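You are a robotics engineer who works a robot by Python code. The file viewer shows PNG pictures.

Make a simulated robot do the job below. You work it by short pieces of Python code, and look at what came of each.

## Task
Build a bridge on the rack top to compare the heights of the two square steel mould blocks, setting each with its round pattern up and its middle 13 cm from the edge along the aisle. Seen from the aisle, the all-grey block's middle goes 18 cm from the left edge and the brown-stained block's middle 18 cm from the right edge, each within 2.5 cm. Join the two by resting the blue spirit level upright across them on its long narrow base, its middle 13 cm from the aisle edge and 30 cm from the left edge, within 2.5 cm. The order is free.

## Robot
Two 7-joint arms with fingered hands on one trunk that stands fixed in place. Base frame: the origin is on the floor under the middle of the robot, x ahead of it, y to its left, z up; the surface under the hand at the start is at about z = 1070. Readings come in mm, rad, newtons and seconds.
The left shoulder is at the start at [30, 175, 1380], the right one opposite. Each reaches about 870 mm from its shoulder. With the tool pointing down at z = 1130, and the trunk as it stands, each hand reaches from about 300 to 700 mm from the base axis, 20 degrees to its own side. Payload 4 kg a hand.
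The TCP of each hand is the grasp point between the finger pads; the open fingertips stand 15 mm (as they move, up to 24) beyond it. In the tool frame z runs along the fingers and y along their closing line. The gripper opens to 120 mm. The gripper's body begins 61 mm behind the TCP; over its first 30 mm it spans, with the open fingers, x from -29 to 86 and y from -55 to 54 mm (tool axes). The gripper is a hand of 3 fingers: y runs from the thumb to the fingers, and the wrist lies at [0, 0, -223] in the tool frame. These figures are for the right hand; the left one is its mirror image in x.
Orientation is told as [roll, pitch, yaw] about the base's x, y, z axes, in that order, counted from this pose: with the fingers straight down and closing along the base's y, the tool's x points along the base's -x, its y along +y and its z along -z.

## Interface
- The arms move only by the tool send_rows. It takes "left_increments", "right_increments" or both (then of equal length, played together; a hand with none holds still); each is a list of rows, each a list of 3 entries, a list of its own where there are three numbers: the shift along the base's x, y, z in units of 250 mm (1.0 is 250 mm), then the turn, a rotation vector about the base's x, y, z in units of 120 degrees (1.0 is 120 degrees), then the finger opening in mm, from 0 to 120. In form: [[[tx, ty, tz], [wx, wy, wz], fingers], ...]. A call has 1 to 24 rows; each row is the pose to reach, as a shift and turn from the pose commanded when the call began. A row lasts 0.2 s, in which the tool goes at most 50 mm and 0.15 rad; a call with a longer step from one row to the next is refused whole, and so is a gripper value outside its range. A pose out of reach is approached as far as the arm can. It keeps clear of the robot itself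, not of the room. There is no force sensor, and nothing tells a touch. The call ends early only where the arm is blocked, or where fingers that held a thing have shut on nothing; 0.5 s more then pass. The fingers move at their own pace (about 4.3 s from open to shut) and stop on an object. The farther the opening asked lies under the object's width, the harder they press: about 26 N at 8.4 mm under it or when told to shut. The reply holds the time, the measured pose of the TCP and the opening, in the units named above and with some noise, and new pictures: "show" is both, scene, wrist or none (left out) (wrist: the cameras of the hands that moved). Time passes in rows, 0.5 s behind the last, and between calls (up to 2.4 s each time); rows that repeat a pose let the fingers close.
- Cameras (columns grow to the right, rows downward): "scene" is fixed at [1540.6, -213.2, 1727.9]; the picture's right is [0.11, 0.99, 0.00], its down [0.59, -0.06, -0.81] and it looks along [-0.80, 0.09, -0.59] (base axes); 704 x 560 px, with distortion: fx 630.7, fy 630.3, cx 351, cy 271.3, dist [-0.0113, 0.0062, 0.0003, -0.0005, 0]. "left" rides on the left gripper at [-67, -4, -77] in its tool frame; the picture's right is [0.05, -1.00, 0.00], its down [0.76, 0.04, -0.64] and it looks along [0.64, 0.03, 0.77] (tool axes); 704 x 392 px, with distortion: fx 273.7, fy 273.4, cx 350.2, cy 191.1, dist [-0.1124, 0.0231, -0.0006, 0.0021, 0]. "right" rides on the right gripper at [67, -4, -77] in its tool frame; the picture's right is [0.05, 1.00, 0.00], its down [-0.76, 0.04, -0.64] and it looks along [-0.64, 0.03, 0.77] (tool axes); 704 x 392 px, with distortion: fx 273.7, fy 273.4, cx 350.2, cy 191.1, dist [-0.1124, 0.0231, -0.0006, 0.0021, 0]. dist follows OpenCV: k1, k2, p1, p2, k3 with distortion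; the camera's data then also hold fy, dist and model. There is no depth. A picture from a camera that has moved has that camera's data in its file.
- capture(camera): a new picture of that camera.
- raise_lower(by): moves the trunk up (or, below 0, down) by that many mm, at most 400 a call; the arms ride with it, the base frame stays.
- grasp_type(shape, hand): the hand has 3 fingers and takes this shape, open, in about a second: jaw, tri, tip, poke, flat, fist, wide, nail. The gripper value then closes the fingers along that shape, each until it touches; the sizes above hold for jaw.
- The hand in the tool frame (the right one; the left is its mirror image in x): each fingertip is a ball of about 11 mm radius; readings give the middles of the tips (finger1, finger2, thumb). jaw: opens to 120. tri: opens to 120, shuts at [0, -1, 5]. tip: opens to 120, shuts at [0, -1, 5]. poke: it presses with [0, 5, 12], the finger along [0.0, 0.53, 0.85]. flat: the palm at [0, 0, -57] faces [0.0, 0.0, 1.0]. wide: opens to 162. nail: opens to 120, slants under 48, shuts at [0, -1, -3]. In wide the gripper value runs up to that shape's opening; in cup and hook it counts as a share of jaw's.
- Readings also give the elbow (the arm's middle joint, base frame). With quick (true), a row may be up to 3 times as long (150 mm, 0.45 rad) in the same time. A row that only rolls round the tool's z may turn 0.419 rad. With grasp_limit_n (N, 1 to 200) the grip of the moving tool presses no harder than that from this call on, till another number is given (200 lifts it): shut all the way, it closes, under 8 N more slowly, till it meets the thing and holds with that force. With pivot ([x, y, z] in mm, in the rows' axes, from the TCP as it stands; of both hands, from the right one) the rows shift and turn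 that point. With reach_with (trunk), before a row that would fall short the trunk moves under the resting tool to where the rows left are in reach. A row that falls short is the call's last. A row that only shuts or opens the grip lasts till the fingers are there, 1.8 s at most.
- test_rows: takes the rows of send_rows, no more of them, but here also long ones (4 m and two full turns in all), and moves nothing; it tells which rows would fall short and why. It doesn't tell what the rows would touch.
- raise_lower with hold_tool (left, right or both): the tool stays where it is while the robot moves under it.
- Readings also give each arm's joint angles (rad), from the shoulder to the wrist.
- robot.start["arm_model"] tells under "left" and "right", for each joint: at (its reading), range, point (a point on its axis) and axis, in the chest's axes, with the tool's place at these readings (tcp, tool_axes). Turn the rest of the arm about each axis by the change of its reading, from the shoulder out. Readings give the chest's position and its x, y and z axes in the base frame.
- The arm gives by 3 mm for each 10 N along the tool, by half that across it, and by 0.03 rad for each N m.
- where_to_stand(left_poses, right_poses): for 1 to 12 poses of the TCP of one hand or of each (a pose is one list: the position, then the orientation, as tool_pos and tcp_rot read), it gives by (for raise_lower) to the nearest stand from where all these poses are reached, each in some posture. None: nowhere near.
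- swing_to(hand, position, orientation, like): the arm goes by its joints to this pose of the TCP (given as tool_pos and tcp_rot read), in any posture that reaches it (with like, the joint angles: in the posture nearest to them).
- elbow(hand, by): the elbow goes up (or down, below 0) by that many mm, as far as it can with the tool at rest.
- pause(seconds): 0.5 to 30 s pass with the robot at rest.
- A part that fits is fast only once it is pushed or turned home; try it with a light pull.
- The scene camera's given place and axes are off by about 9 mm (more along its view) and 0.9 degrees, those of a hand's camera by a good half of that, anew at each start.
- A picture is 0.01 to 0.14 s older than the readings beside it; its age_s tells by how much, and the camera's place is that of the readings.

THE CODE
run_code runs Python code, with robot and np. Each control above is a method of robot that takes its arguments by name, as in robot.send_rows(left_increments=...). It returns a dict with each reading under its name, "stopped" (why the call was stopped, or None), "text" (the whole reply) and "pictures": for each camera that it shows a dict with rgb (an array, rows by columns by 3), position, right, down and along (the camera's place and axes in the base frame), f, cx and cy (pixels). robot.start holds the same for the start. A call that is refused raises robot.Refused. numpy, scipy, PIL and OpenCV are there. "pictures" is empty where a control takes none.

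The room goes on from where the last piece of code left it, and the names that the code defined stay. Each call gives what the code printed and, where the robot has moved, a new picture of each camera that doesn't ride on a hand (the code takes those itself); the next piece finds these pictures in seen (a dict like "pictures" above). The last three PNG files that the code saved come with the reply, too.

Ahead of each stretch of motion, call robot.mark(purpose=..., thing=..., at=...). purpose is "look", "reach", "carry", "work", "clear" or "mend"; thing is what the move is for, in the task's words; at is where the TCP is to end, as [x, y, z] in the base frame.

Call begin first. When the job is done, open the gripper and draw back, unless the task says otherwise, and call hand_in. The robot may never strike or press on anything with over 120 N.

Request:
begin()

```text
The code runs in /workdir/runs/start0.
clock: 0.0
left_tool_pos: [505.6, 328.2, 1328.7]
left_tcp_rot: [0.0, 0.0, 0.0]
left_grip_width: 120.0
left_shape: jaw
left_fingertips: [[-15.1, 71.2, 4.8], [15.4, 71.4, 5.0], [0.2, -71.4, 2.7]]
left_joint angles: [0.094, 0.464, -0.119, 1.447, -0.314, 1.182, 1.485]
left_elbow: [207.3, 288.8, 1638.7]
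right_tool_pos: [406.2, -406.9, 1386.8]
right_tcp_rot: [-0.001, 0.0, -0.001]
right_grip_width: 120.2
right_shape: jaw
right_fingertips: [[15.1, 70.0, 4.7], [-14.9, 70.3, 4.8], [-0.2, -72.3, 2.1]]
right_joint angles: [0.473, 0.173, 0.138, 1.602, -0.37, 1.269, -1.815]
right_elbow: [114.3, -319.9, 1668.1]
trunk travel left (down, up): [-442.0, 98.0]
chest position: [1.1, -0.6, 1380.9]
chest axes: [[1.0, 0.0, -0.0004], [0.0, 1.0, 0.0], [0.0004, 0.0, 1.0]]
at 0 s; pictures: scene
```

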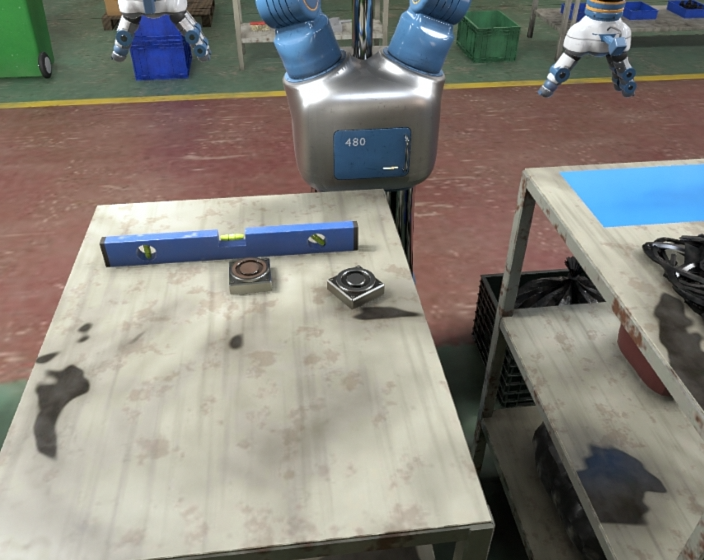

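```python
from PIL import Image
import cv2, json
print(robot.start.keys())
print(robot.start['arm_model'])
P={}
for c in ['scene','left','right']:
    r=robot.capture(camera=c)
    p=r['pictures'][c]; P[c]=p
    print(c,{k:v for k,v in p.items() if k!='rgb'})
    im=Image.fromarray(p['rgb']); im=im.resize((im.width*2,im.height*2),Image.LANCZOS); im.save(c+'0.png')
print(r['text'])
```

```text
dict_keys(['stopped', 'text', 'clock', 'left_tool_pos', 'left_tcp_rot', 'left_grip_width', 'left_shape', 'left_fingertips', 'left_joint angles', 'left_elbow', 'right_tool_pos', 'right_tcp_rot', 'right_grip_width', 'right_shape', 'right_fingertips', 'right_joint angles', 'right_elbow', 'trunk travel left (down, up)', 'chest position', 'chest axes', 'pictures', 'arm_model'])
{'left': {'at': [0.09407, 0.46373, -0.11816, 1.4467, -0.31451, 1.18089, 1.48545], 'range': [[-2.25147, 2.25147], [-1.46608, 2.05949], [-2.56563, 2.56563], [0.03491, 2.56563], [-2.86234, 2.86234], [-2.00713, 2.00713], [-3.00197, 3.00197]], 'point': [[29.6, 120.1, -150.1], [29.5, 175.0, 0.2], [73.9, 209.6, 82.7], [209.1, 291.5, 257.6], [311.7, 311.5, 251.9], [504.2, 327.9, 172.6], [504.2, 327.9, 102.6]], 'axis': [[-0.0003, 0.3429, 0.9394], [-0.0937, 0.9352, -0.3414], [-0.445, -0.3461, -0.8259], [-0.1981, 0.9375, -0.2861], [-0.9217, -0.0789, 0.3798], [-0.0852, 0.9964, 0.0], [-0.0004, -0.0001, 1.0]], 'slides': [False, False, False, False, False, False, False], 'tcp': [504.3, 327.9, -50.0], 'tool_axes': [[-1.0, 0.0, -0.0004], [0.0, 1.0, 0.0001], [0.0004, 0.0001, -1.0]]}, 'right': {'at': [0.47298, 0.17244, 0.13788, 1.60186, -0.37018, 1.26816, -1.81584], 'range': [[-2.25147, 2.25147], [-1.46608, 2.05949], [-2.56563, 2.56563], [0.03491, 2.56563], [-2.86234, 2.86234], [-2.00713, 2.00713], [-3.00197, 3.00197]], 'point': [[29.6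, -120.1, -150.1], [29.5, -175.0, 0.2], [44.7, -216.1, 89.9], [113.8, -320.7, 289.6], [211.3, -358.5, 292.4], [404.8, -406.9, 230.2], [404.8, -406.9, 160.2]], 'axis': [[0.0003, 0.3429, -0.9394], [0.4555, 0.8362, 0.3054], [0.1524, -0.4113, 0.8987], [0.3307, 0.8781, 0.3458], [0.9262, -0.2316, -0.2977], [0.2427, 0.9701, 0.0003], [0.0004, 0.0002, -1.0]], 'slides': [False, False, False, False, False, False, False], 'tcp': [404.9, -406.8, 7.6], 'tool_axes': [[-1.0, 0.0001, -0.0004], [0.0001, 1.0, 0.0002], [0.0004, 0.0002, -1.0]]}}
scene {'position': array([1540.6, -213.2, 1727.9]), 'right': array([0.107 , 0.9943, 0.    ]), 'down': array([ 0.5886, -0.0633, -0.806 ]), 'along': array([-0.8013,  0.0862, -0.592 ]), 'f': 630.7, 'cx': 351.0, 'cy': 271.3, 'fy': 630.3, 'dist': array([-0.0113,  0.0062,  0.0003, -0.0005,  0.    ]), 'model': 'radial', 'age_s': 0.026}
left {'position': array([ 572.1,  324.6, 1406.1]), 'right': array([-5.390e-02, -9.985e-01, -5.000e-04]), 'down': array([-0.7641,  0.0409,  0.6438]), 'along': array([-0.6429,  0.0352, -0.7651]), 'f': 273.7, 'cx': 350.2, 'cy': 191.1, 'fy': 273.4, 'dist': array([-0.1124,  0.0231, -0.0006,  0.0021,  0.    ]), 'model': 'radial', 'age_s': 0.047}
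right {'position': array([ 339.5, -410.7, 1462.8]), 'right': array([-5.430e-02,  9.985e-01, -1.000e-04]), 'down': array([0.7643, 0.0417, 0.6435]), 'along': array([ 0.6426,  0.0348, -0.7655]), 'f': 273.7, 'cx': 350.2, 'cy': 191.1, 'fy': 273.4, 'dist': array([-0.1124,  0.0231, -0.0006,  0.0021,  0.    ]), 'model': 'radial', 'age_s': 0.033}
taken
at 0 s; pictures: scene0.png, left0.png, right0.png
```

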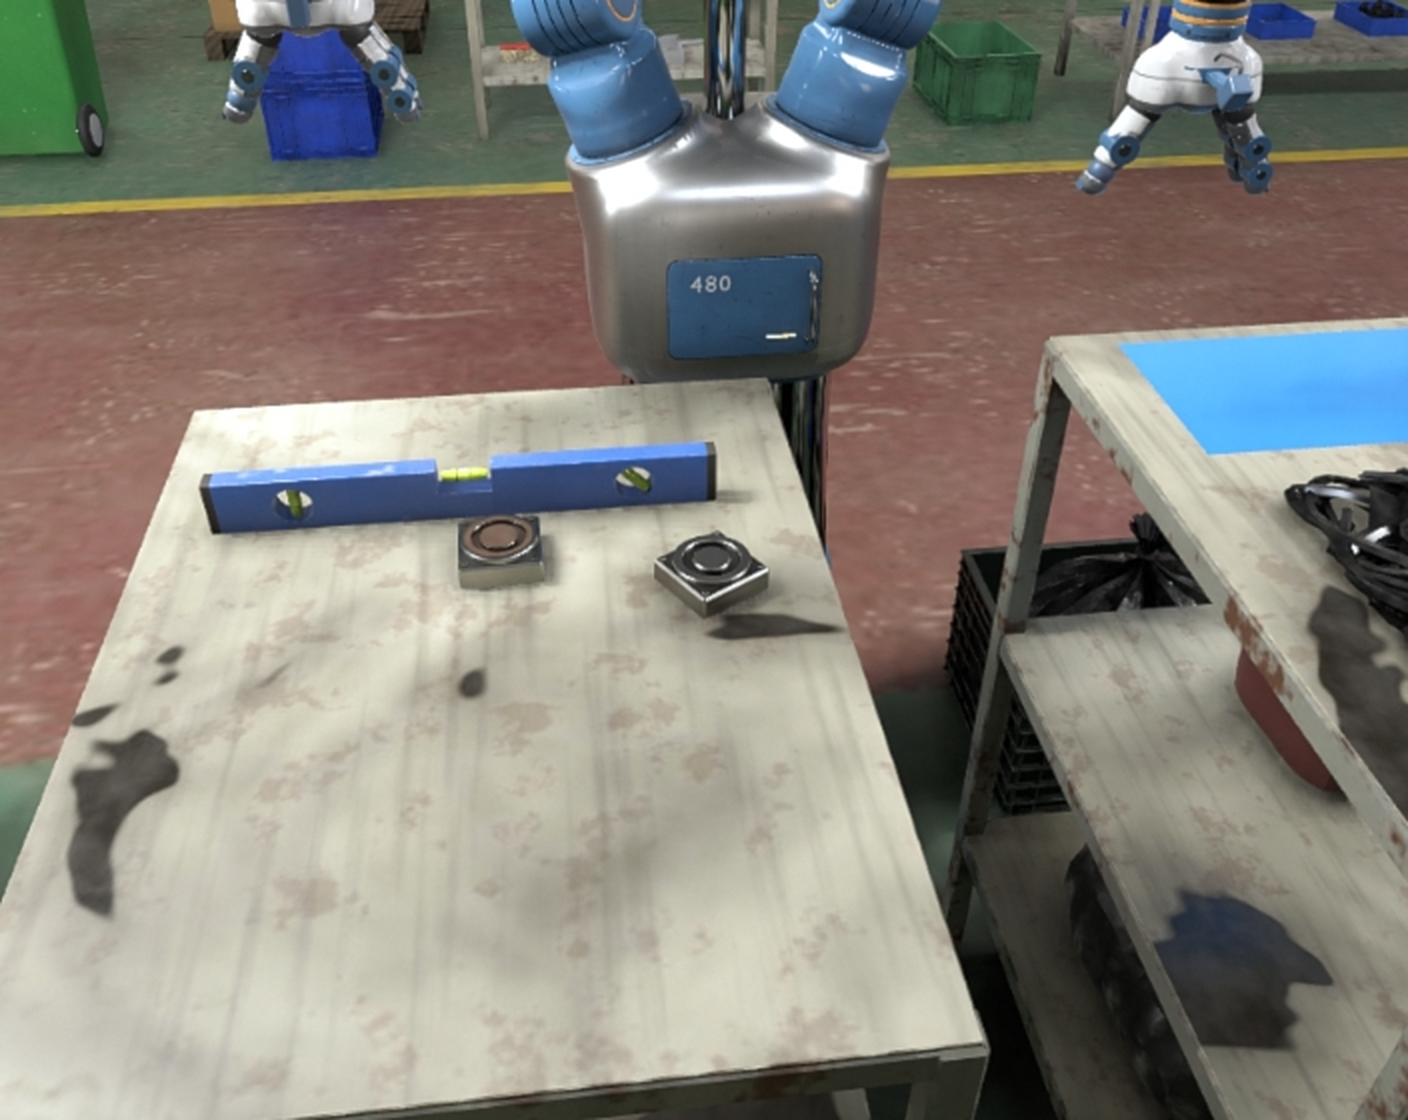

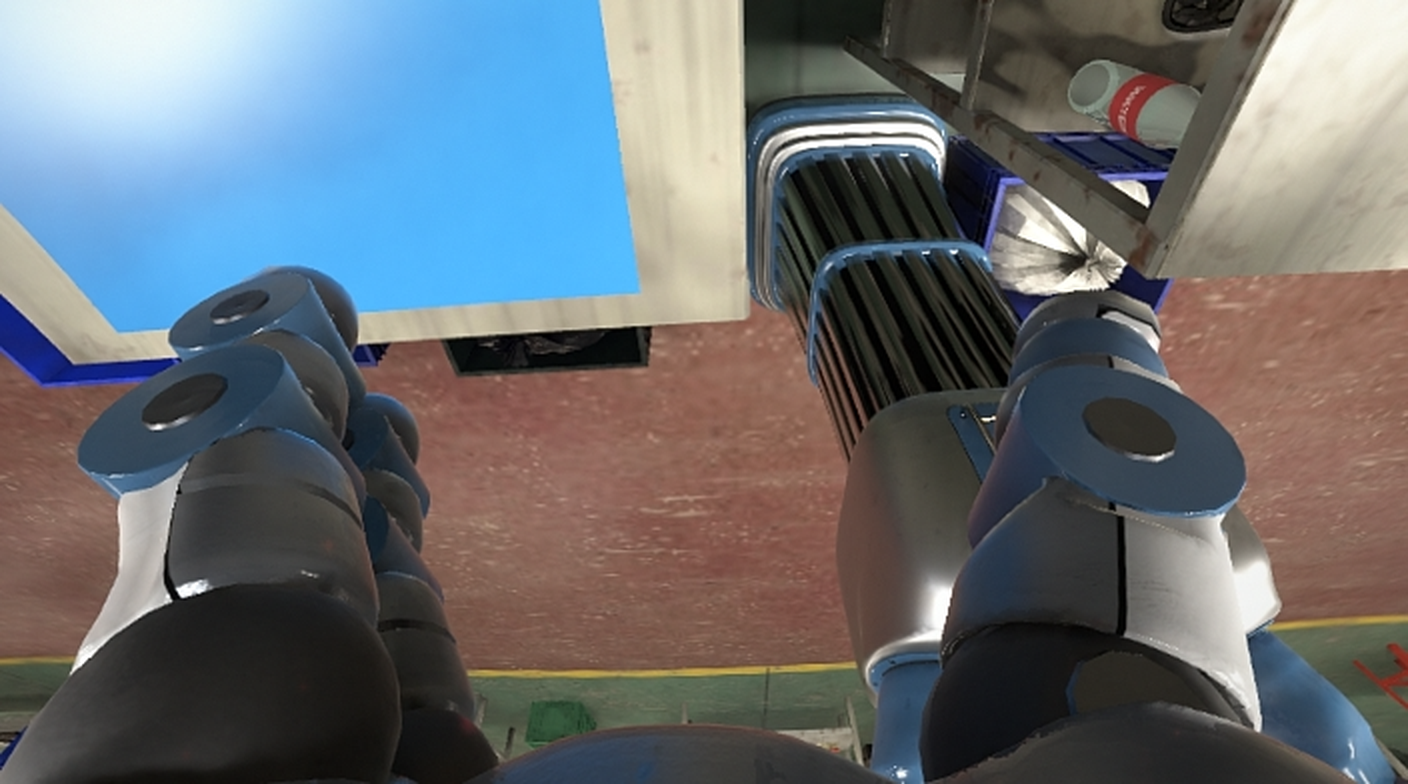

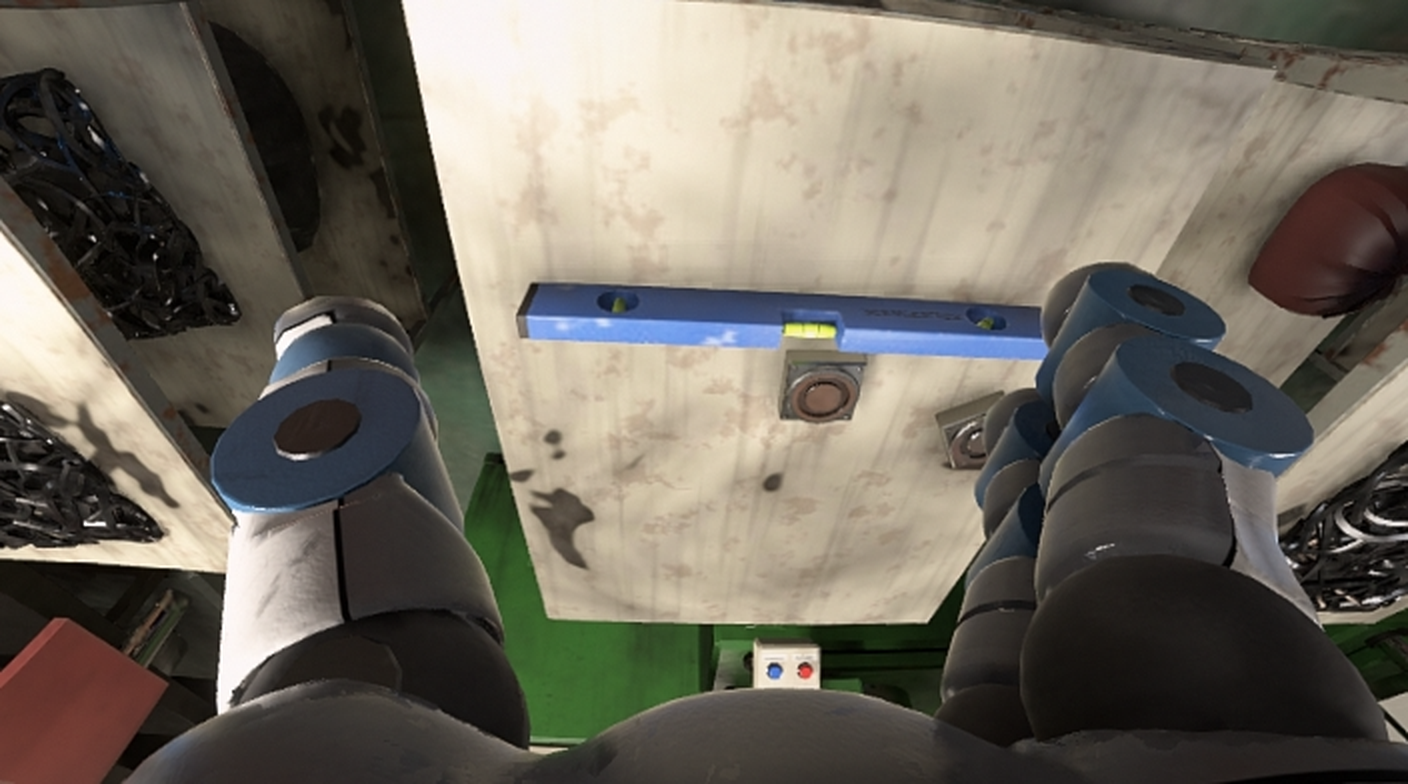

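```python
def K(p): return np.array([[p['f'],0,p['cx']],[0,p['fy'],p['cy']],[0,0,1.]])
def Rm(p): return np.array([p['right'],p['down'],p['along']])
def ray(p,u,v):
    x=cv2.undistortPointsIter(np.array([[[u,v]]],float),K(p),np.array(p['dist']),None,None,(3,100,1e-9))[0,0]
    d=Rm(p).T@np.array([x[0],x[1],1]); return d/np.linalg.norm(d)
def onz(p,u,v,z):
    d=ray(p,u,v); o=np.array(p['position']); return o+d*(z-o[2])/d[2]
def proj(p,X):
    X=np.atleast_2d(np.array(X,float)); c=(X-p['position'])@Rm(p).T
    return cv2.projectPoints(c,np.zeros(3),np.zeros(3),K(p),np.array(p['dist']))[0][:,0]
def tri(obs):
    A=np.zeros((3,3));b=np.zeros(3)
    for p,u,v in obs:
        d=ray(p,u,v);M=np.eye(3)-np.outer(d,d);A+=M;b+=M@p['position']
    X=np.linalg.solve(A,b)
    return X,[np.round(proj(p,X)[0]-[u,v],1) for p,u,v in obs]
from PIL import ImageDraw
def crop(p,x0,y0,x1,y1,s,name,pts=None,grid=10):
    im=Image.fromarray(p['rgb']).crop((x0,y0,x1,y1)).resize(((x1-x0)*s,(y1-y0)*s),Image.BICUBIC)
    d=ImageDraw.Draw(im)
    for x in range((x0//grid+1)*grid,x1,grid):
        X=(x-x0+.5)*s; d.line([X,0,X,8],fill='red'); d.text((X-8,9),str(x),fill='red')
    for y in range((y0//grid+1)*grid,y1,grid):
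        Y=(y-y0+.5)*s; d.line([0,Y,8,Y],fill='red'); d.text((10,Y-5),str(y),fill='red')
    if pts is not None:
        for u,v in pts:
            X=(u-x0+.5)*s;Y=(v-y0+.5)*s; d.ellipse([X-2,Y-2,X+2,Y+2],fill='magenta')
    im.save(name)
crop(P['scene'],215,210,395,320,8,'a.png')
crop(P['right'],370,135,530,245,8,'b.png')
crop(P['scene'],80,180,260,290,8,'c.png')
```

```text
at 0 s; pictures: a.png, b.png, c.png
```

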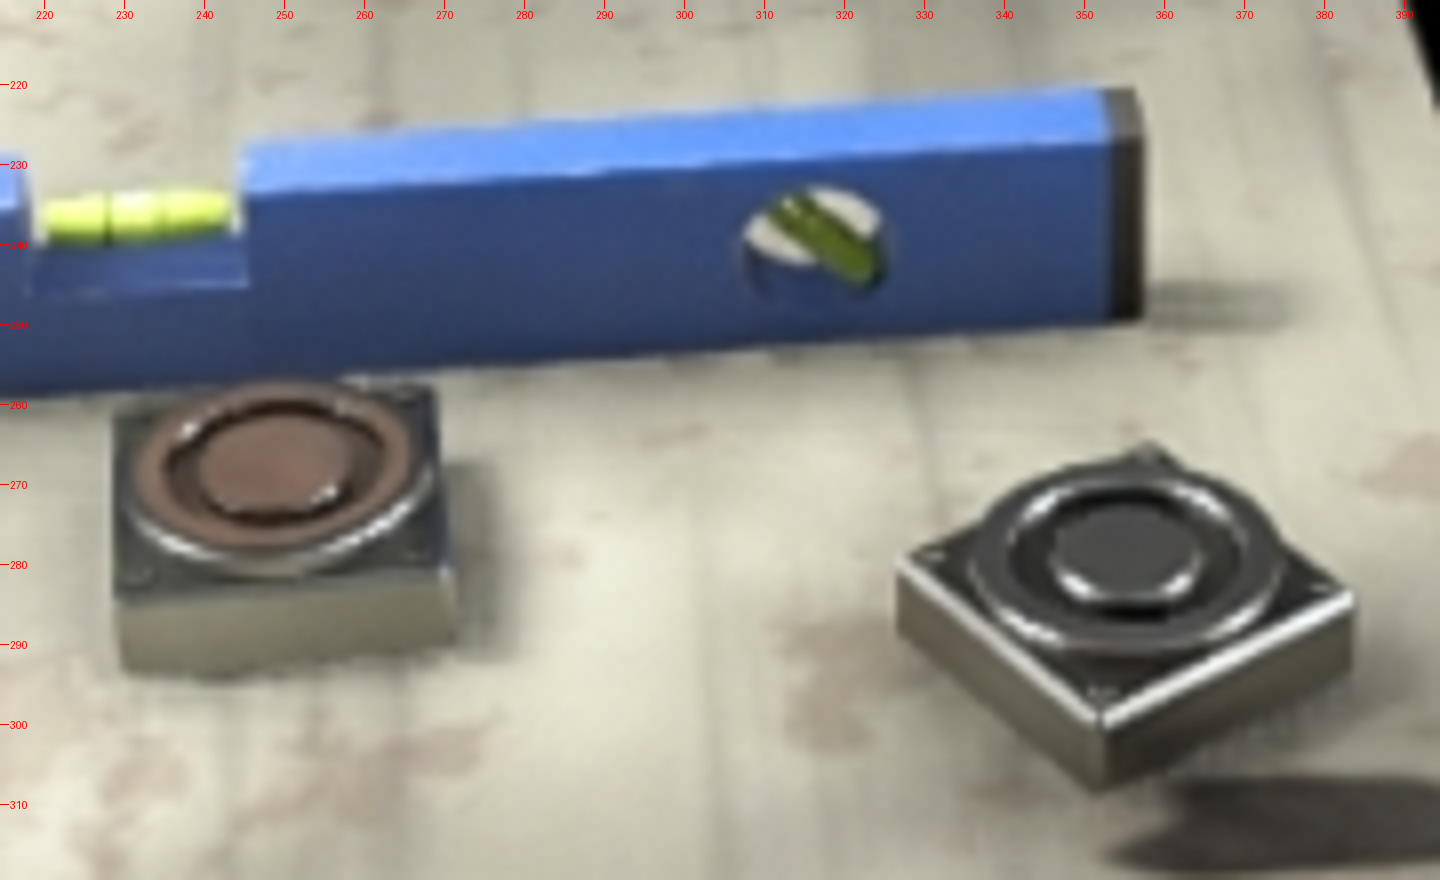

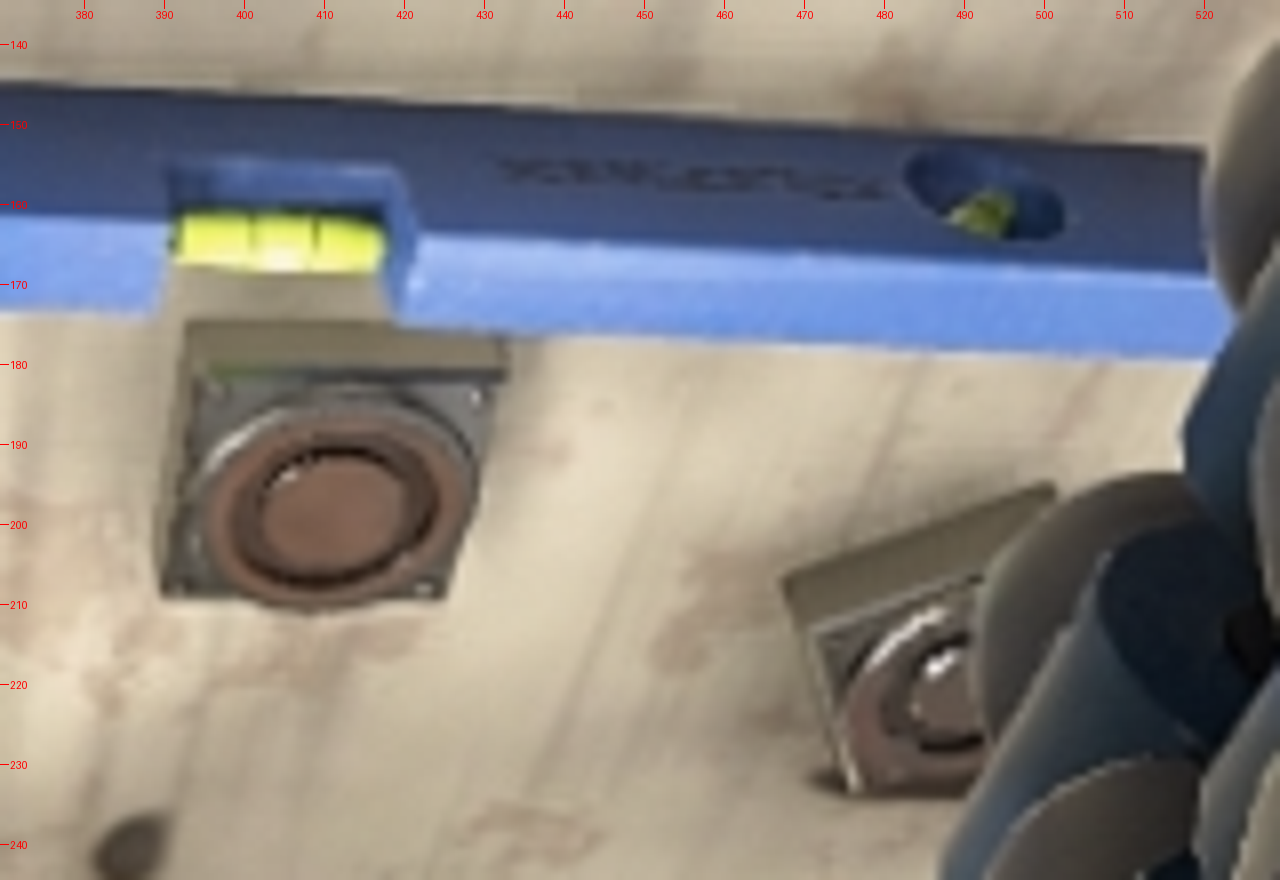

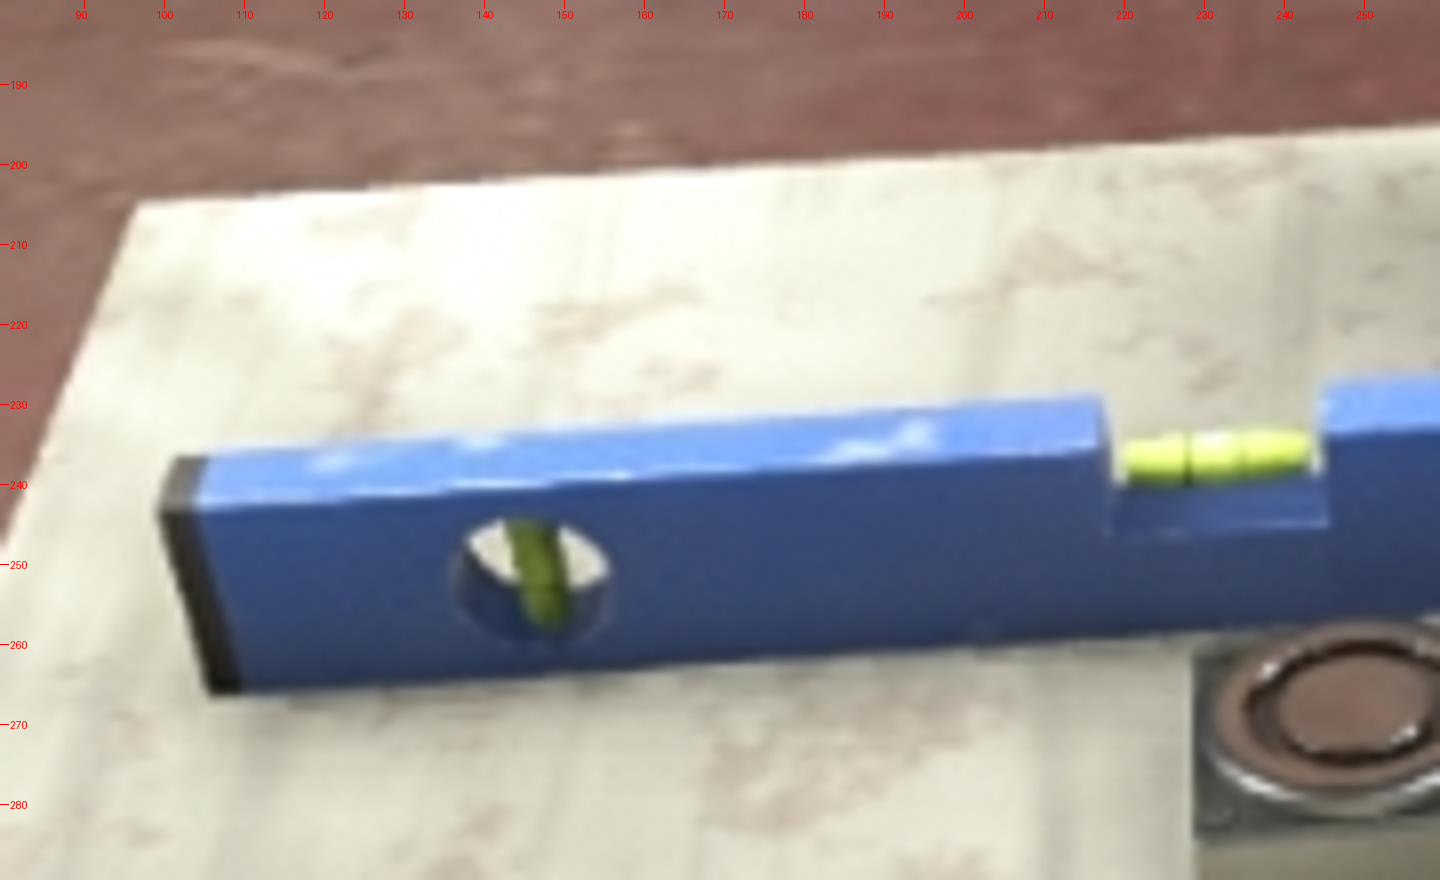

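```python
crop(P['right'],235,125,415,325,6,'a.png')
crop(P['scene'],0,310,260,470,5,'b.png')
crop(P['left'],530,60,704,160,8,'c.png')
```

```text
at 0 s; pictures: a.png, b.png, c.png
```

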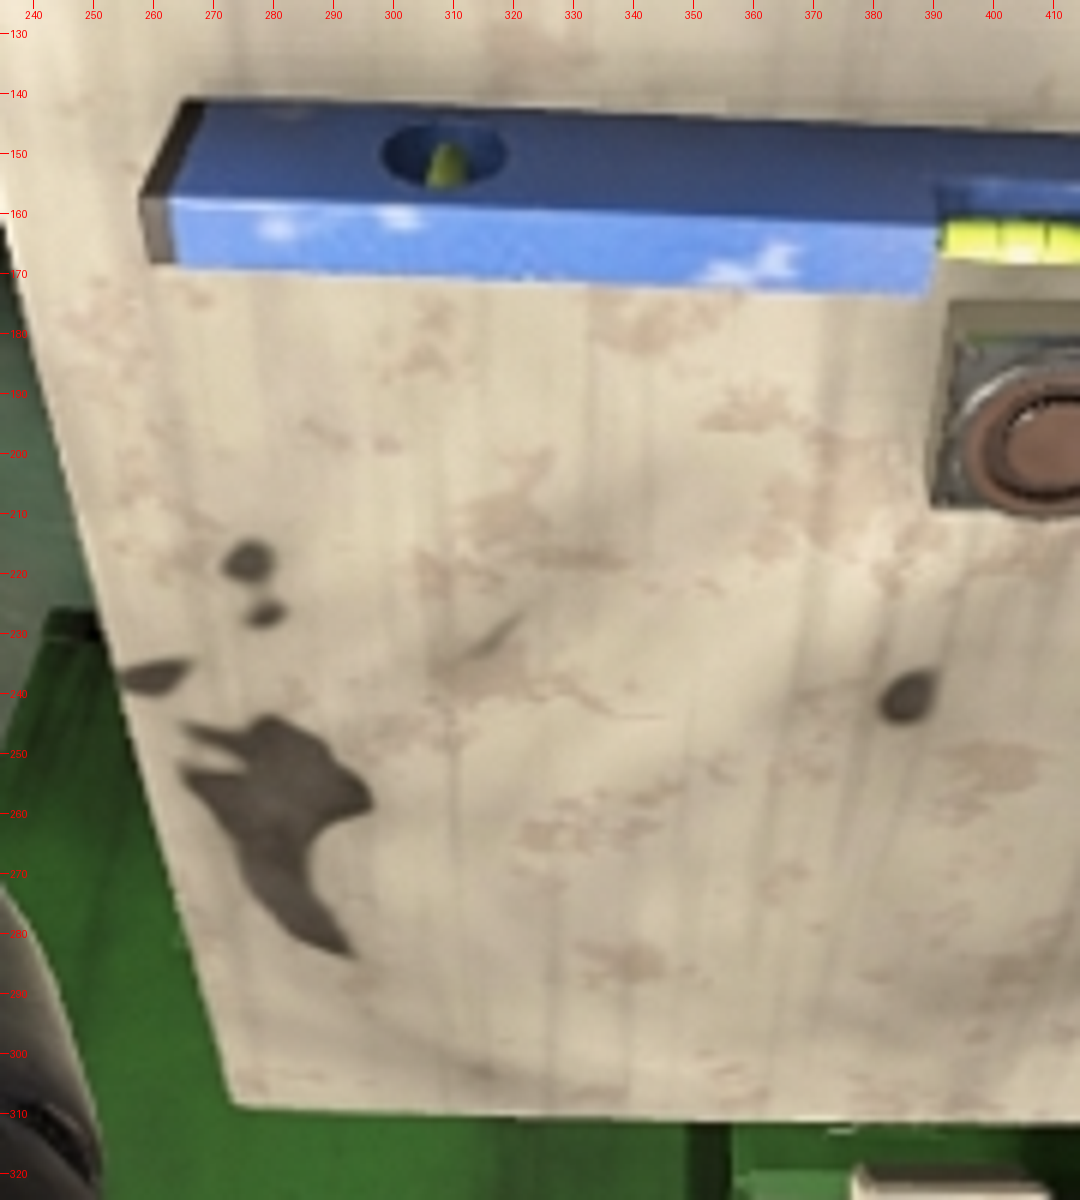

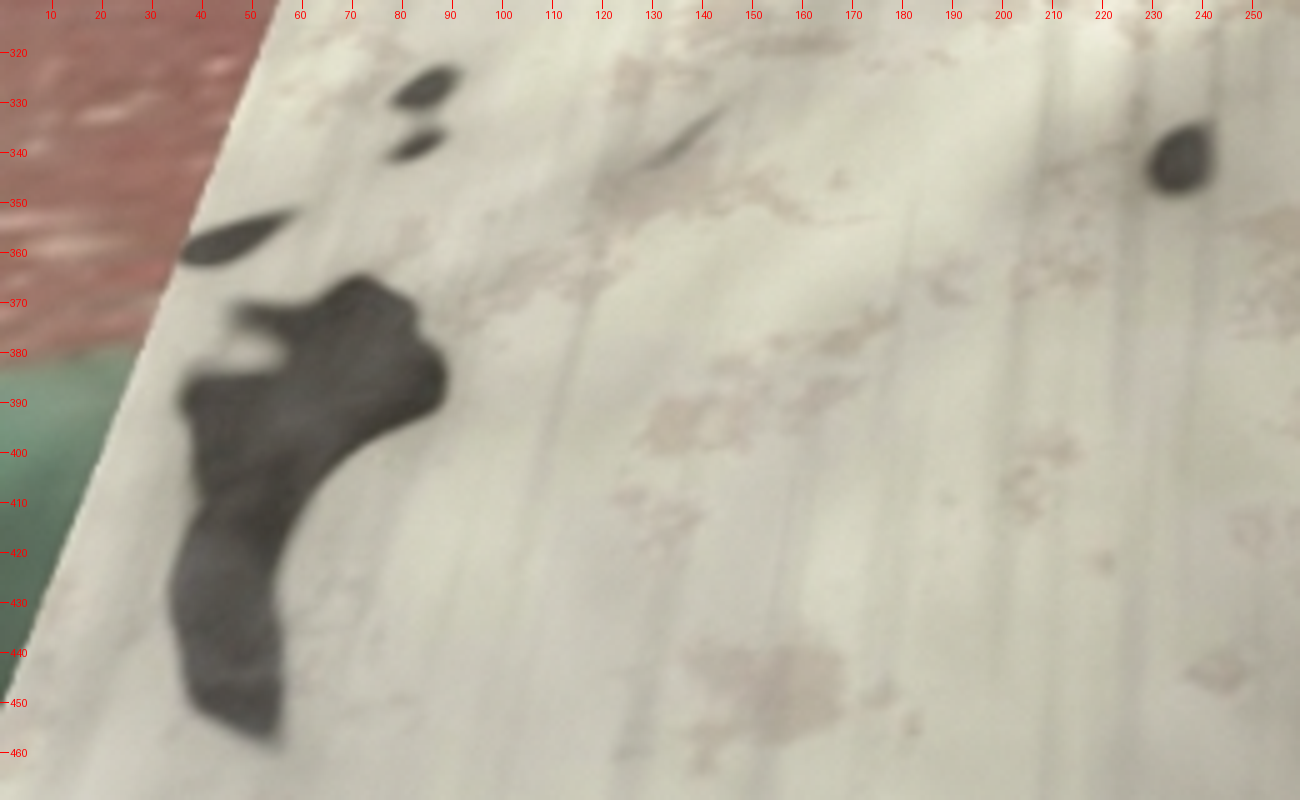

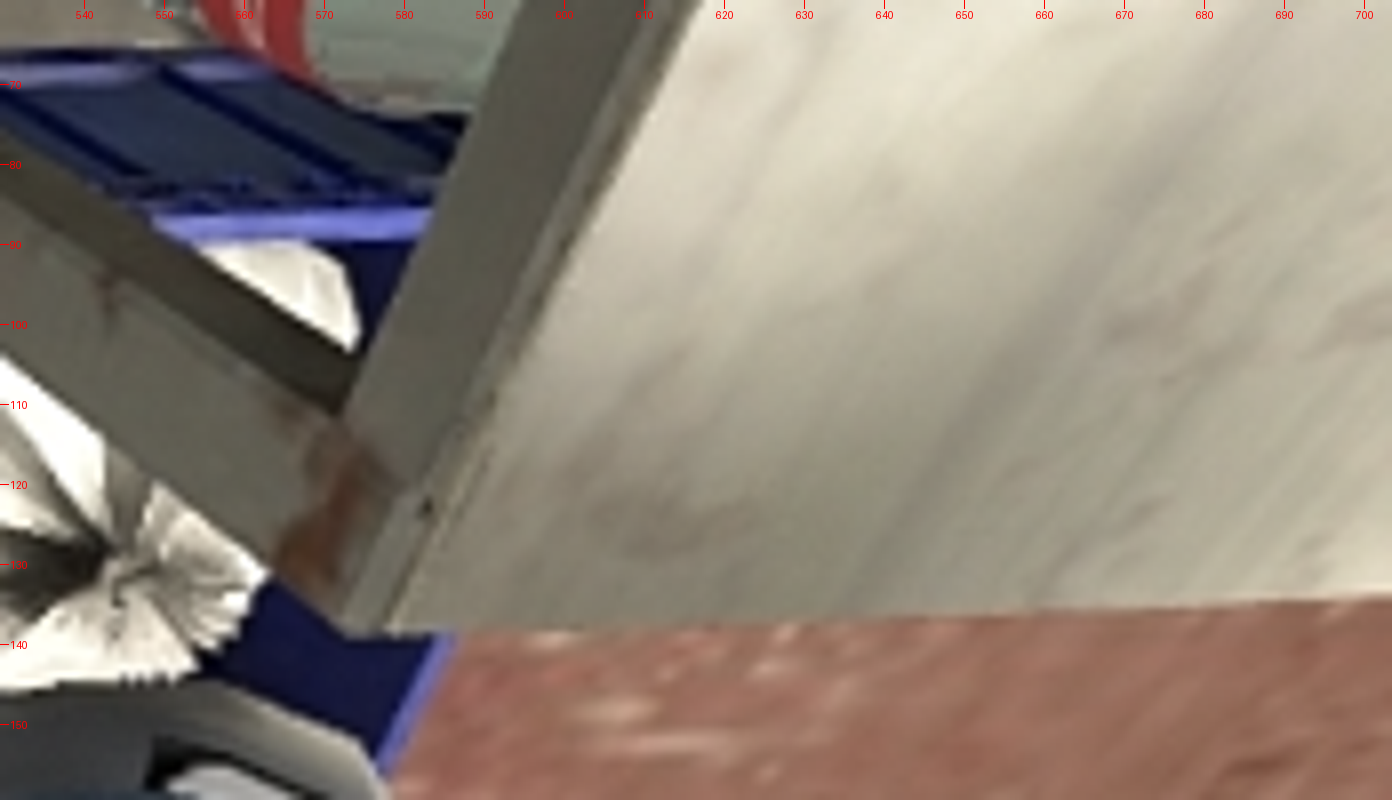

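```python
S,R_,L_=P['scene'],P['right'],P['left']
pairs={
'spot':((235.3,341.5),(385.7,240.7)),
'spot2':((84.7,327.2),(276,218)),
'spot3':((83,338.5),(278.5,226.7)),
'tip':((55,458.5),(294,284.2)),
'farleft':((494.3,522.5),(463.7,311)),
'brown':((248.7,267.7),(411.2,198.7)),
'lev_top_near_R':((101.7,236.5),(258,157.3)),
'lev_top_far_R':((99.3,243.3),(259.3,168.6)),
'notchR_near':((217.2,229),(390.5,162)),
'notchR_far':((217.3,235.8),(388.7,173.6)),
'notchL_near':((244.7,227.3),(422,163.7)),
'notchL_far':((245.2,233.8),(419,175)),
'nearleft':((384,188.5),(638,35)),
}
for k,(a,b) in pairs.items():
    print(k,*[np.round(x,1) for x in tri([(S,*a),(R_,*b)])],np.round(onz(S,*a,1070)),np.round(onz(R_,*b,1070)))
print(tri([(S,384,188.5),(L_,578,138.7)]),onz(L_,578,138.7,1070))
print('nearright',onz(S,96.5,204.7,1070))
crop(P['scene'],340,160,440,240,8,'a.png')
crop(P['right'],420,0,704,100,5,'b.png')
crop(P['scene'],440,480,540,560,8,'c.png')
```

```text
spot [ 810.2 -309.5 1069.4] [[ 2.3 -0.5]
 [-1.6  0.1]] [ 812. -313. 1070.] [ 809. -306. 1070.]
spot2 [ 753.2 -546.5 1068.9] [[ 2.5  0.4]
 [-1.7  0.5]] [ 753. -550. 1070.] [ 750. -542. 1070.]
spot3 [ 779.6 -543.8 1068.8] [[ 2.1  0.4]
 [-1.4  0.4]] [ 780. -547. 1070.] [ 777. -540. 1070.]
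tip [1006.2 -528.  1070.3] [[ 1.1  0.2]
 [-0.5  0.1]] [1006. -530. 1070.] [1006. -527. 1070.]
farleft [1149.5   -5.8 1068.3] [[-0.   0.1]
 [-0.  -0. ]] [1150.   -6. 1070.] [1146.   -7. 1070.]
brown [ 657.6 -288.9 1098.3] [[ 2.6 -0.8]
 [-2.6  0. ]] [ 620. -297. 1070.] [ 682. -274. 1070.]
lev_top_near_R [ 570.6 -543.8 1119.8] [[ 3.6  0.8]
 [-4.   1. ]] [ 488. -578. 1070.] [ 602. -556. 1070.]
lev_top_far_R [ 591.6 -544.3 1119.6] [[ 3.2  0.7]
 [-3.4  0.9]] [ 511. -578. 1070.] [ 626. -557. 1070.]
notchR_near [ 566.1 -343.6 1122. ] [[ 3.  -0.7]
 [-3.8  0.2]] [ 484. -361. 1070.] [ 600. -327. 1070.]
notchR_far [ 588.1 -342.6 1121.5] [[ 2.8 -0.6]
 [-3.3  0.2]] [ 509. -359. 1070.] [ 625. -327. 1070.]
notchL_near [ 565.7 -295.4 1122.6] [[ 2.7 -0.9]
 [-3.5  0. ]] [ 484. -308. 1070.] [ 600. -271. 1070.]
notchL_far [ 587.2 -294.6 1122.2] [[ 2.4 -0.8]
 [-3.   0. ]] [ 508. -306. 1070.] [ 625. -272. 1070.]
nearleft [ 366.1  -16.1 1073.9] [[-0.1  0.1]
 [ 0.1  0. ]] [ 359.  -15. 1070.] [ 366.  -12. 1070.]
(array([ 364.18604359,  -12.08417167, 1066.22583863]), [array([1.6, 2.7]), array([2.9, 3.5])]) [ 3.72572747e+02 -6.25802019e-01  1.07000000e+03]
nearright [ 363.08171866 -614.1845192  1070.        ]
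at 0 s; pictures: a.png, b.png, c.png
```

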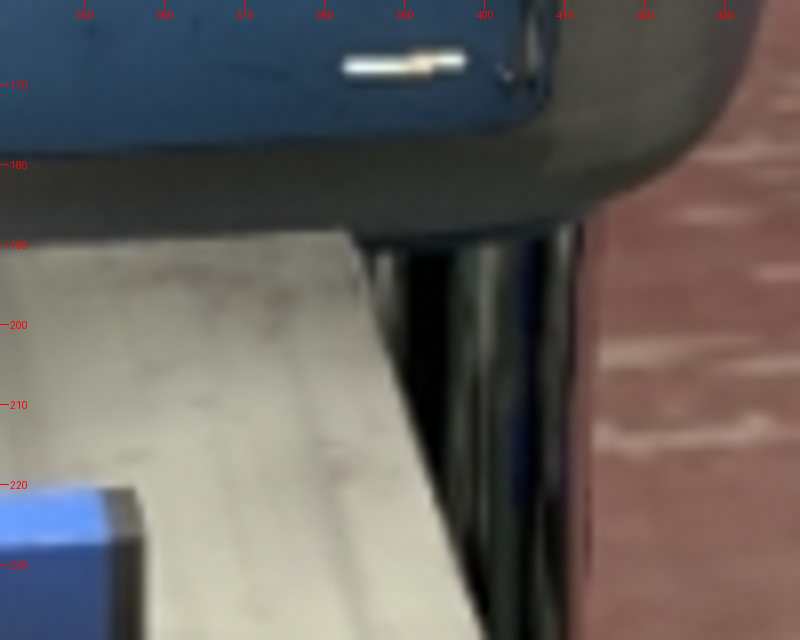

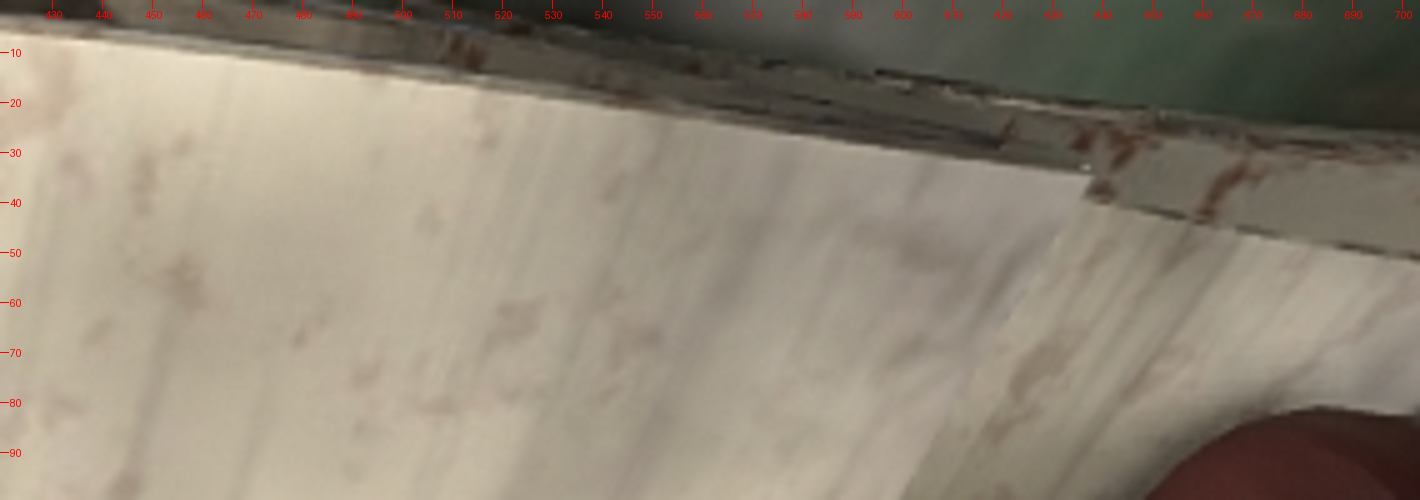

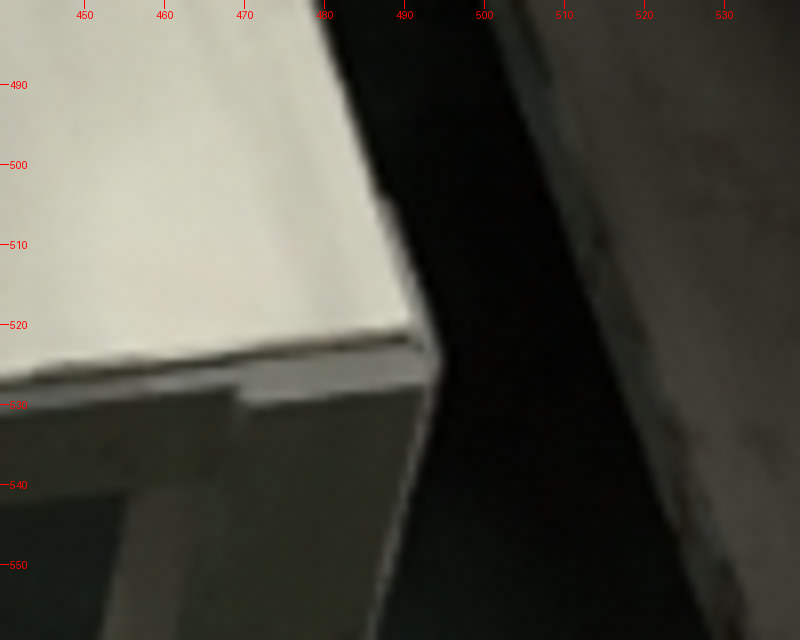

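```python
from scipy.optimize import least_squares
from scipy.spatial.transform import Rotation as Rot
def adj(p,e):
    q=dict(p); R=Rm(p); R2=Rot.from_rotvec(np.radians(e[3:6])).as_matrix()@R
    q['position']=np.array(p['position'])+R.T@e[:3]; q['right'],q['down'],q['along']=R2; return q
IM={'S':(S,0),'R0':(R_,1),'L0':(L_,2)}
OBS={k:{'S':a,'R0':b} for k,(a,b) in pairs.items()}
OBS['nearleft']={'S':(382.8,188.3),'R0':(637.8,34.5),'L0':(578,138.7)}
OBS['farleft']={'S':(490.7,520.3),'R0':(463.7,311)}
OBS['nearright']={'S':(96.5,204.7)}
OBS['farright']={'R0':(273.3,308.6)}
flat=['spot','spot2','spot3','tip','farleft','nearleft','nearright','farright']
def BA():
    keys=list(OBS)
    X0=[]
    for k in keys:
        o=[(IM[i][0],*uv) for i,uv in OBS[k].items()]
        X0.append(onz(*o[0],1070) if (k in flat or len(o)<2) else tri(o)[0])
    def res(x):
        E=x[:18].reshape(3,6); z=x[18]; X=dict(zip(keys,x[19:].reshape(-1,3)))
        C={i:adj(p,E[j]) for i,(p,j) in IM.items()}
        r=[E[0]/[6,6,10,.6,.6,.6],E[1]/[3,3,3,.35,.35,.35],E[2]/[3,3,3,.35,.35,.35],[(z-1070)/5]]
        for i in C:
            ks=[k for k in keys if i in OBS[k]]
            r.append((proj(C[i],[X[k] for k in ks])-np.array([OBS[k][i] for k in ks])).ravel()/.5)
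        r.append([(X[k][2]-z)/.3 for k in flat])
        a=X['nearleft']-X['nearright'];b=X['farleft']-X['nearleft']
        r.append((X['farright']-X['nearright']-b)[:2]/1.);r.append([a@b/np.linalg.norm(b)/1.])
        return np.concatenate(r)
    s=least_squares(res,np.r_[np.zeros(18),1070,np.ravel(X0)],loss='soft_l1',f_scale=2)
    E=s.x[:18].reshape(3,6);X=dict(zip(keys,s.x[19:].reshape(-1,3)))
    print('cost',s.cost,'z',s.x[18]);print(np.round(E,2))
    return E,s.x[18],X
E,Z,X=BA()
for k in X:print(k,np.round(X[k],1))
Sc=adj(S,E[0]);Rc=adj(R_,E[1])
print('grey bottom',[np.round(onz(Sc,*uv,Z),1) for uv in [(326.6,288),(351.8,309),(383.6,292.5)]])
for h in (18,20,22):
  print(h,'grey top',[np.round(onz(Sc,*uv,Z+h),1) for uv in [(326.3,279.5),(352,300.3),(384,284),(358,264.3)]])
print('grey centre',onz(Sc,355.3,278.7,X['brown'][2]))
print('brown bottom',[np.round(onz(Sc,*uv,Z),1) for uv in [(229.7,293.3),(271.5,290)]],[np.round(onz(Rc,*uv,Z),1) for uv in [(392.7,174.5)]])
print('brown top',[np.round(onz(Sc,*uv,Z+20),1) for uv in [(228.7,284.5),(271.3,281),(269,257.5),(228.3,261)]],[np.round(onz(Rc,*uv,Z+20),1) for uv in [(389.5,209.2),(425.3,209.5),(433.2,181),(393.5,180.5)]])
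print('level',[np.round(onz(Sc,*uv,Z),1) for uv in [(105.5,266.5),(357.5,249.7)]],[np.round(onz(Sc,*uv,Z+51),1) for uv in [(356.5,220.3),(357.7,226.7)]])
for uv in [(218.5,246.6),(245.5,245)]:
    d=ray(Sc,*uv);o=Sc['position'];print('notch bottom',o+d*(X['notchL_far'][0]-o[0])/d[0])
```

```text
cost 6.41863756968202 z 1066.737945681889
[[-0.29 -3.24  3.1   0.35 -0.64 -0.42]
 [-1.13  2.43  1.4  -0.42 -0.45 -0.35]
 [-0.87  1.78  1.13  0.18  0.17 -0.12]]
spot [ 810.5 -302.9 1066.7]
spot2 [ 749.3 -539.  1066.7]
spot3 [ 775.6 -536.3 1066.7]
tip [1000.6 -522.7 1066.8]
farleft [1148.7   -3.8 1066.7]
brown [ 659.6 -280.9 1094.9]
lev_top_near_R [ 568.3 -535.  1118.2]
lev_top_far_R [ 589.1 -535.7 1118. ]
notchR_near [ 567.7 -335.2 1118.2]
notchR_far [ 589.6 -334.4 1117.9]
notchL_near [ 568.1 -286.5 1118.4]
notchL_far [ 589.6 -286.  1118.2]
nearleft [ 365.9   -2.3 1066.7]
nearright [ 364.4 -596.5 1066.8]
farright [1147.1 -598.5 1066.7]
grey bottom [array([ 695.4, -152.5, 1066.7]), array([ 755.4, -116.7, 1066.7]), array([ 719. ,  -58.4, 1066.7])]
18 grey top [array([ 695.1, -152.6, 1084.7]), array([ 755.1, -116.4, 1084.7]), array([ 718.9,  -58.3, 1084.7]), array([ 658.4,  -94.1, 1084.7])]
20 grey top [array([ 697.7, -152.8, 1086.7]), array([ 757.5, -116.7, 1086.7]), array([ 721.4,  -58.8, 1086.7]), array([ 661.1,  -94.4, 1086.7])]
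22 grey top [array([ 700.4, -153. , 1088.7]), array([ 759.9, -117. , 1088.7]), array([ 724. ,  -59.2, 1088.7]), array([ 663.8,  -94.8, 1088.7])]
grey centre [ 711.92453478 -105.61949564 1094.86947209]
brown bottom [array([ 690.3, -315.3, 1066.7]), array([ 689.7, -245.5, 1066.7])] [array([ 627.8, -315.6, 1066.7])]
brown top [array([ 692. , -314.7, 1086.7]), array([ 690.9, -244.3, 1086.7]), array([ 622.3, -247. , 1086.7]), array([ 624.4, -317.6, 1086.7])] [array([ 694.7, -314. , 1086.7]), array([ 692.7, -244.9, 1086.7]), array([ 623.8, -246.7, 1086.7]), array([ 626.2, -317.1, 1086.7])]
level [array([ 586.8, -537.2, 1066.7]), array([ 588.3,  -85.7, 1066.7])] [array([ 567.8,  -85.3, 1117.7]), array([ 589.5,  -85.9, 1117.7])]
notch bottom [ 589.6250921  -335.13909378 1094.94008321]
notch bottom [ 589.6250921  -287.61401719 1094.50783714]
at 0 s; pictures: none, as the robot has not moved
```

```python
poses=[[658,-281,1093,0,0,0],[494,-419,1093,0,0,0],[707,-105,1093,0,0,.548],[707,-105,1180,0,0,.548],[494,-180,1093,0,0,0],[578,-311,1092,0,0,-1.571],[494,-300,1120,0,0,-1.571]]
print(robot.where_to_stand(right_poses=poses)['text'])
cmd={'p':np.array([406.1,-407.0,1387.0]),'yaw':0.,'g':120.}
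def rows_of(L): return [[list(map(float,(np.array(q[:3])-cmd['p'])/250)),[0,0,float((q[3]-cmd['yaw'])/120)],float(q[4])] for q in L]
seq=[[658,-281,1170,0,95],[658,-281,1093,0,95],[658,-281,1180,0,95],[494,-419,1180,0,95],[494,-419,1093,0,95],[494,-419,1180,0,95],[707,-105,1180,31.4,95],[707,-105,1093,31.4,95],[707,-105,1180,31.4,95],[494,-180,1180,0,95],[494,-180,1093,0,95],[494,-180,1180,0,95],[578,-311,1180,-90,60],[578,-311,1092,-90,60],[578,-311,1150,-90,60],[494,-300,1150,-90,60],[494,-300,1120,-90,60]]
print(robot.test_rows(right_increments=rows_of(seq))['text'])
```

```text
by: None
right hand would fall short: row 7, 8, 9 (row 7: the arm is stretched; short by 60.0 mm and 0.087 rad; another posture of the arm reaches the last pose; with reach_with the robot looks for a place from which the rows are in reach)
right fingertips at the last pose, as now bent (base frame): [[563.0, -285.0, 1116.0], [563.0, -315.0, 1116.0], [421.0, -300.0, 1118.0]]
at 0 s; pictures: scene
```

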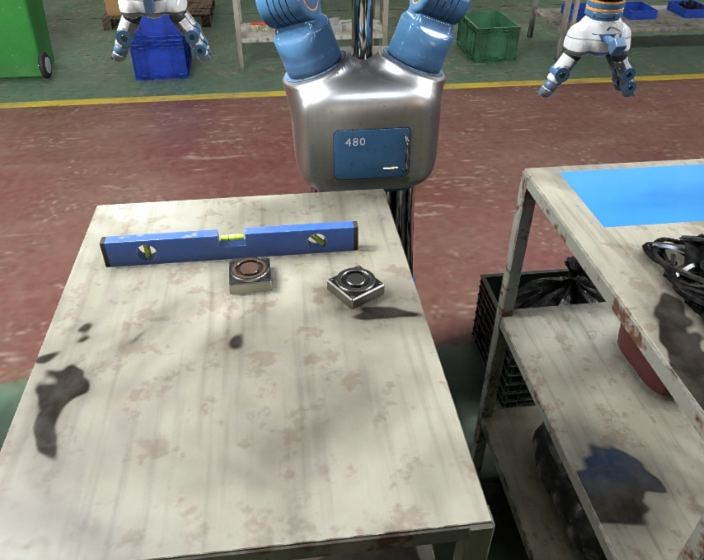

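```python
R0=np.diag([-1.,1,-1])
def ori(yaw,pitch=0,roll=0): return Rot.from_euler('xyz',[roll,pitch,yaw],degrees=True)
cmd={'p':np.array([406.1,-407.0,1387.0]),'R':ori(0),'g':120.}
def rows_of(L): return [[list(map(float,(np.array(p)-cmd['p'])/250)),list(map(float,(R*cmd['R'].inv()).as_rotvec(degrees=True)/120)),float(g)] for p,R,g in L]
print(ori(31.4,-12).as_matrix()@R0)
am=robot.start['arm_model']['right']
def fk(q):
    T=np.eye(4)
    for i in range(7):
        Rr=Rot.from_rotvec(np.array(am['axis'][i])*(q[i]-am['at'][i])).as_matrix();pt=np.array(am['point'][i])
        M=np.eye(4);M[:3,:3]=Rr;M[:3,3]=pt-Rr@pt;T=T@M
    return T
for e in (0.035,.1,.2,.3,.4,.5,.6):
    q=list(am['at']);q[3]=e
    print(e,np.linalg.norm((fk(q)@np.r_[am['point'][5],1])[:3]-am['point'][1]))
for t in (10,12,13,14,15,16,18):
    seq=[([494,-419,1180],ori(0),95),([650,-150,1170],ori(25,-t),95),([695,-112,1150],ori(31.4,-t),95),([707,-105,1094],ori(31.4,-t),95)]
    print(t,robot.test_rows(right_increments=rows_of(seq))['text'].split('\n')[0], robot.where_to_stand(right_poses=[[707,-105,1094,0,-np.radians(t),.548]])['text'])
for t in (0,2,4):
    seq=[([600,-300,1200],ori(0),95),([650,-281,1160],ori(0,-t),95),([658,-281,1092],ori(0,-t),95)]
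    print(t,robot.test_rows(right_increments=rows_of(seq))['text'].split('\n')[0], robot.where_to_stand(right_poses=[[658,-281,1092,0,-np.radians(t),0]])['text'])
```

```text
[[-8.34898664e-01 -5.21009632e-01  1.77463189e-01]
 [-5.09624321e-01  8.53550797e-01  1.08323993e-01]
 [-2.07911691e-01  6.93889390e-18 -9.78147601e-01]]
0.035 641.1679279099274
0.1 642.8064093656646
0.2 644.003193513693
0.3 643.5928386241595
0.4 641.5763752268791
0.5 637.9588674751401
0.6 632.7494011579172
10 right hand would fall short: row 4 (row 4: the arm is stretched; short by 9.0 mm and 0.0 rad; the last pose is in reach with the trunk moved by -50.0 mm; with reach_with the robot looks for a place from which the rows are in reach) by: None
12 every row is in reach by: None
13 every row is in reach by: None
14 every row is in reach by: None
15 every row is in reach by: None
16 every row is in reach by: None
18 every row is in reach by: None
0 every row is in reach by: None
2 every row is in reach by: None
4 every row is in reach by: None
at 0 s; pictures: scene
```

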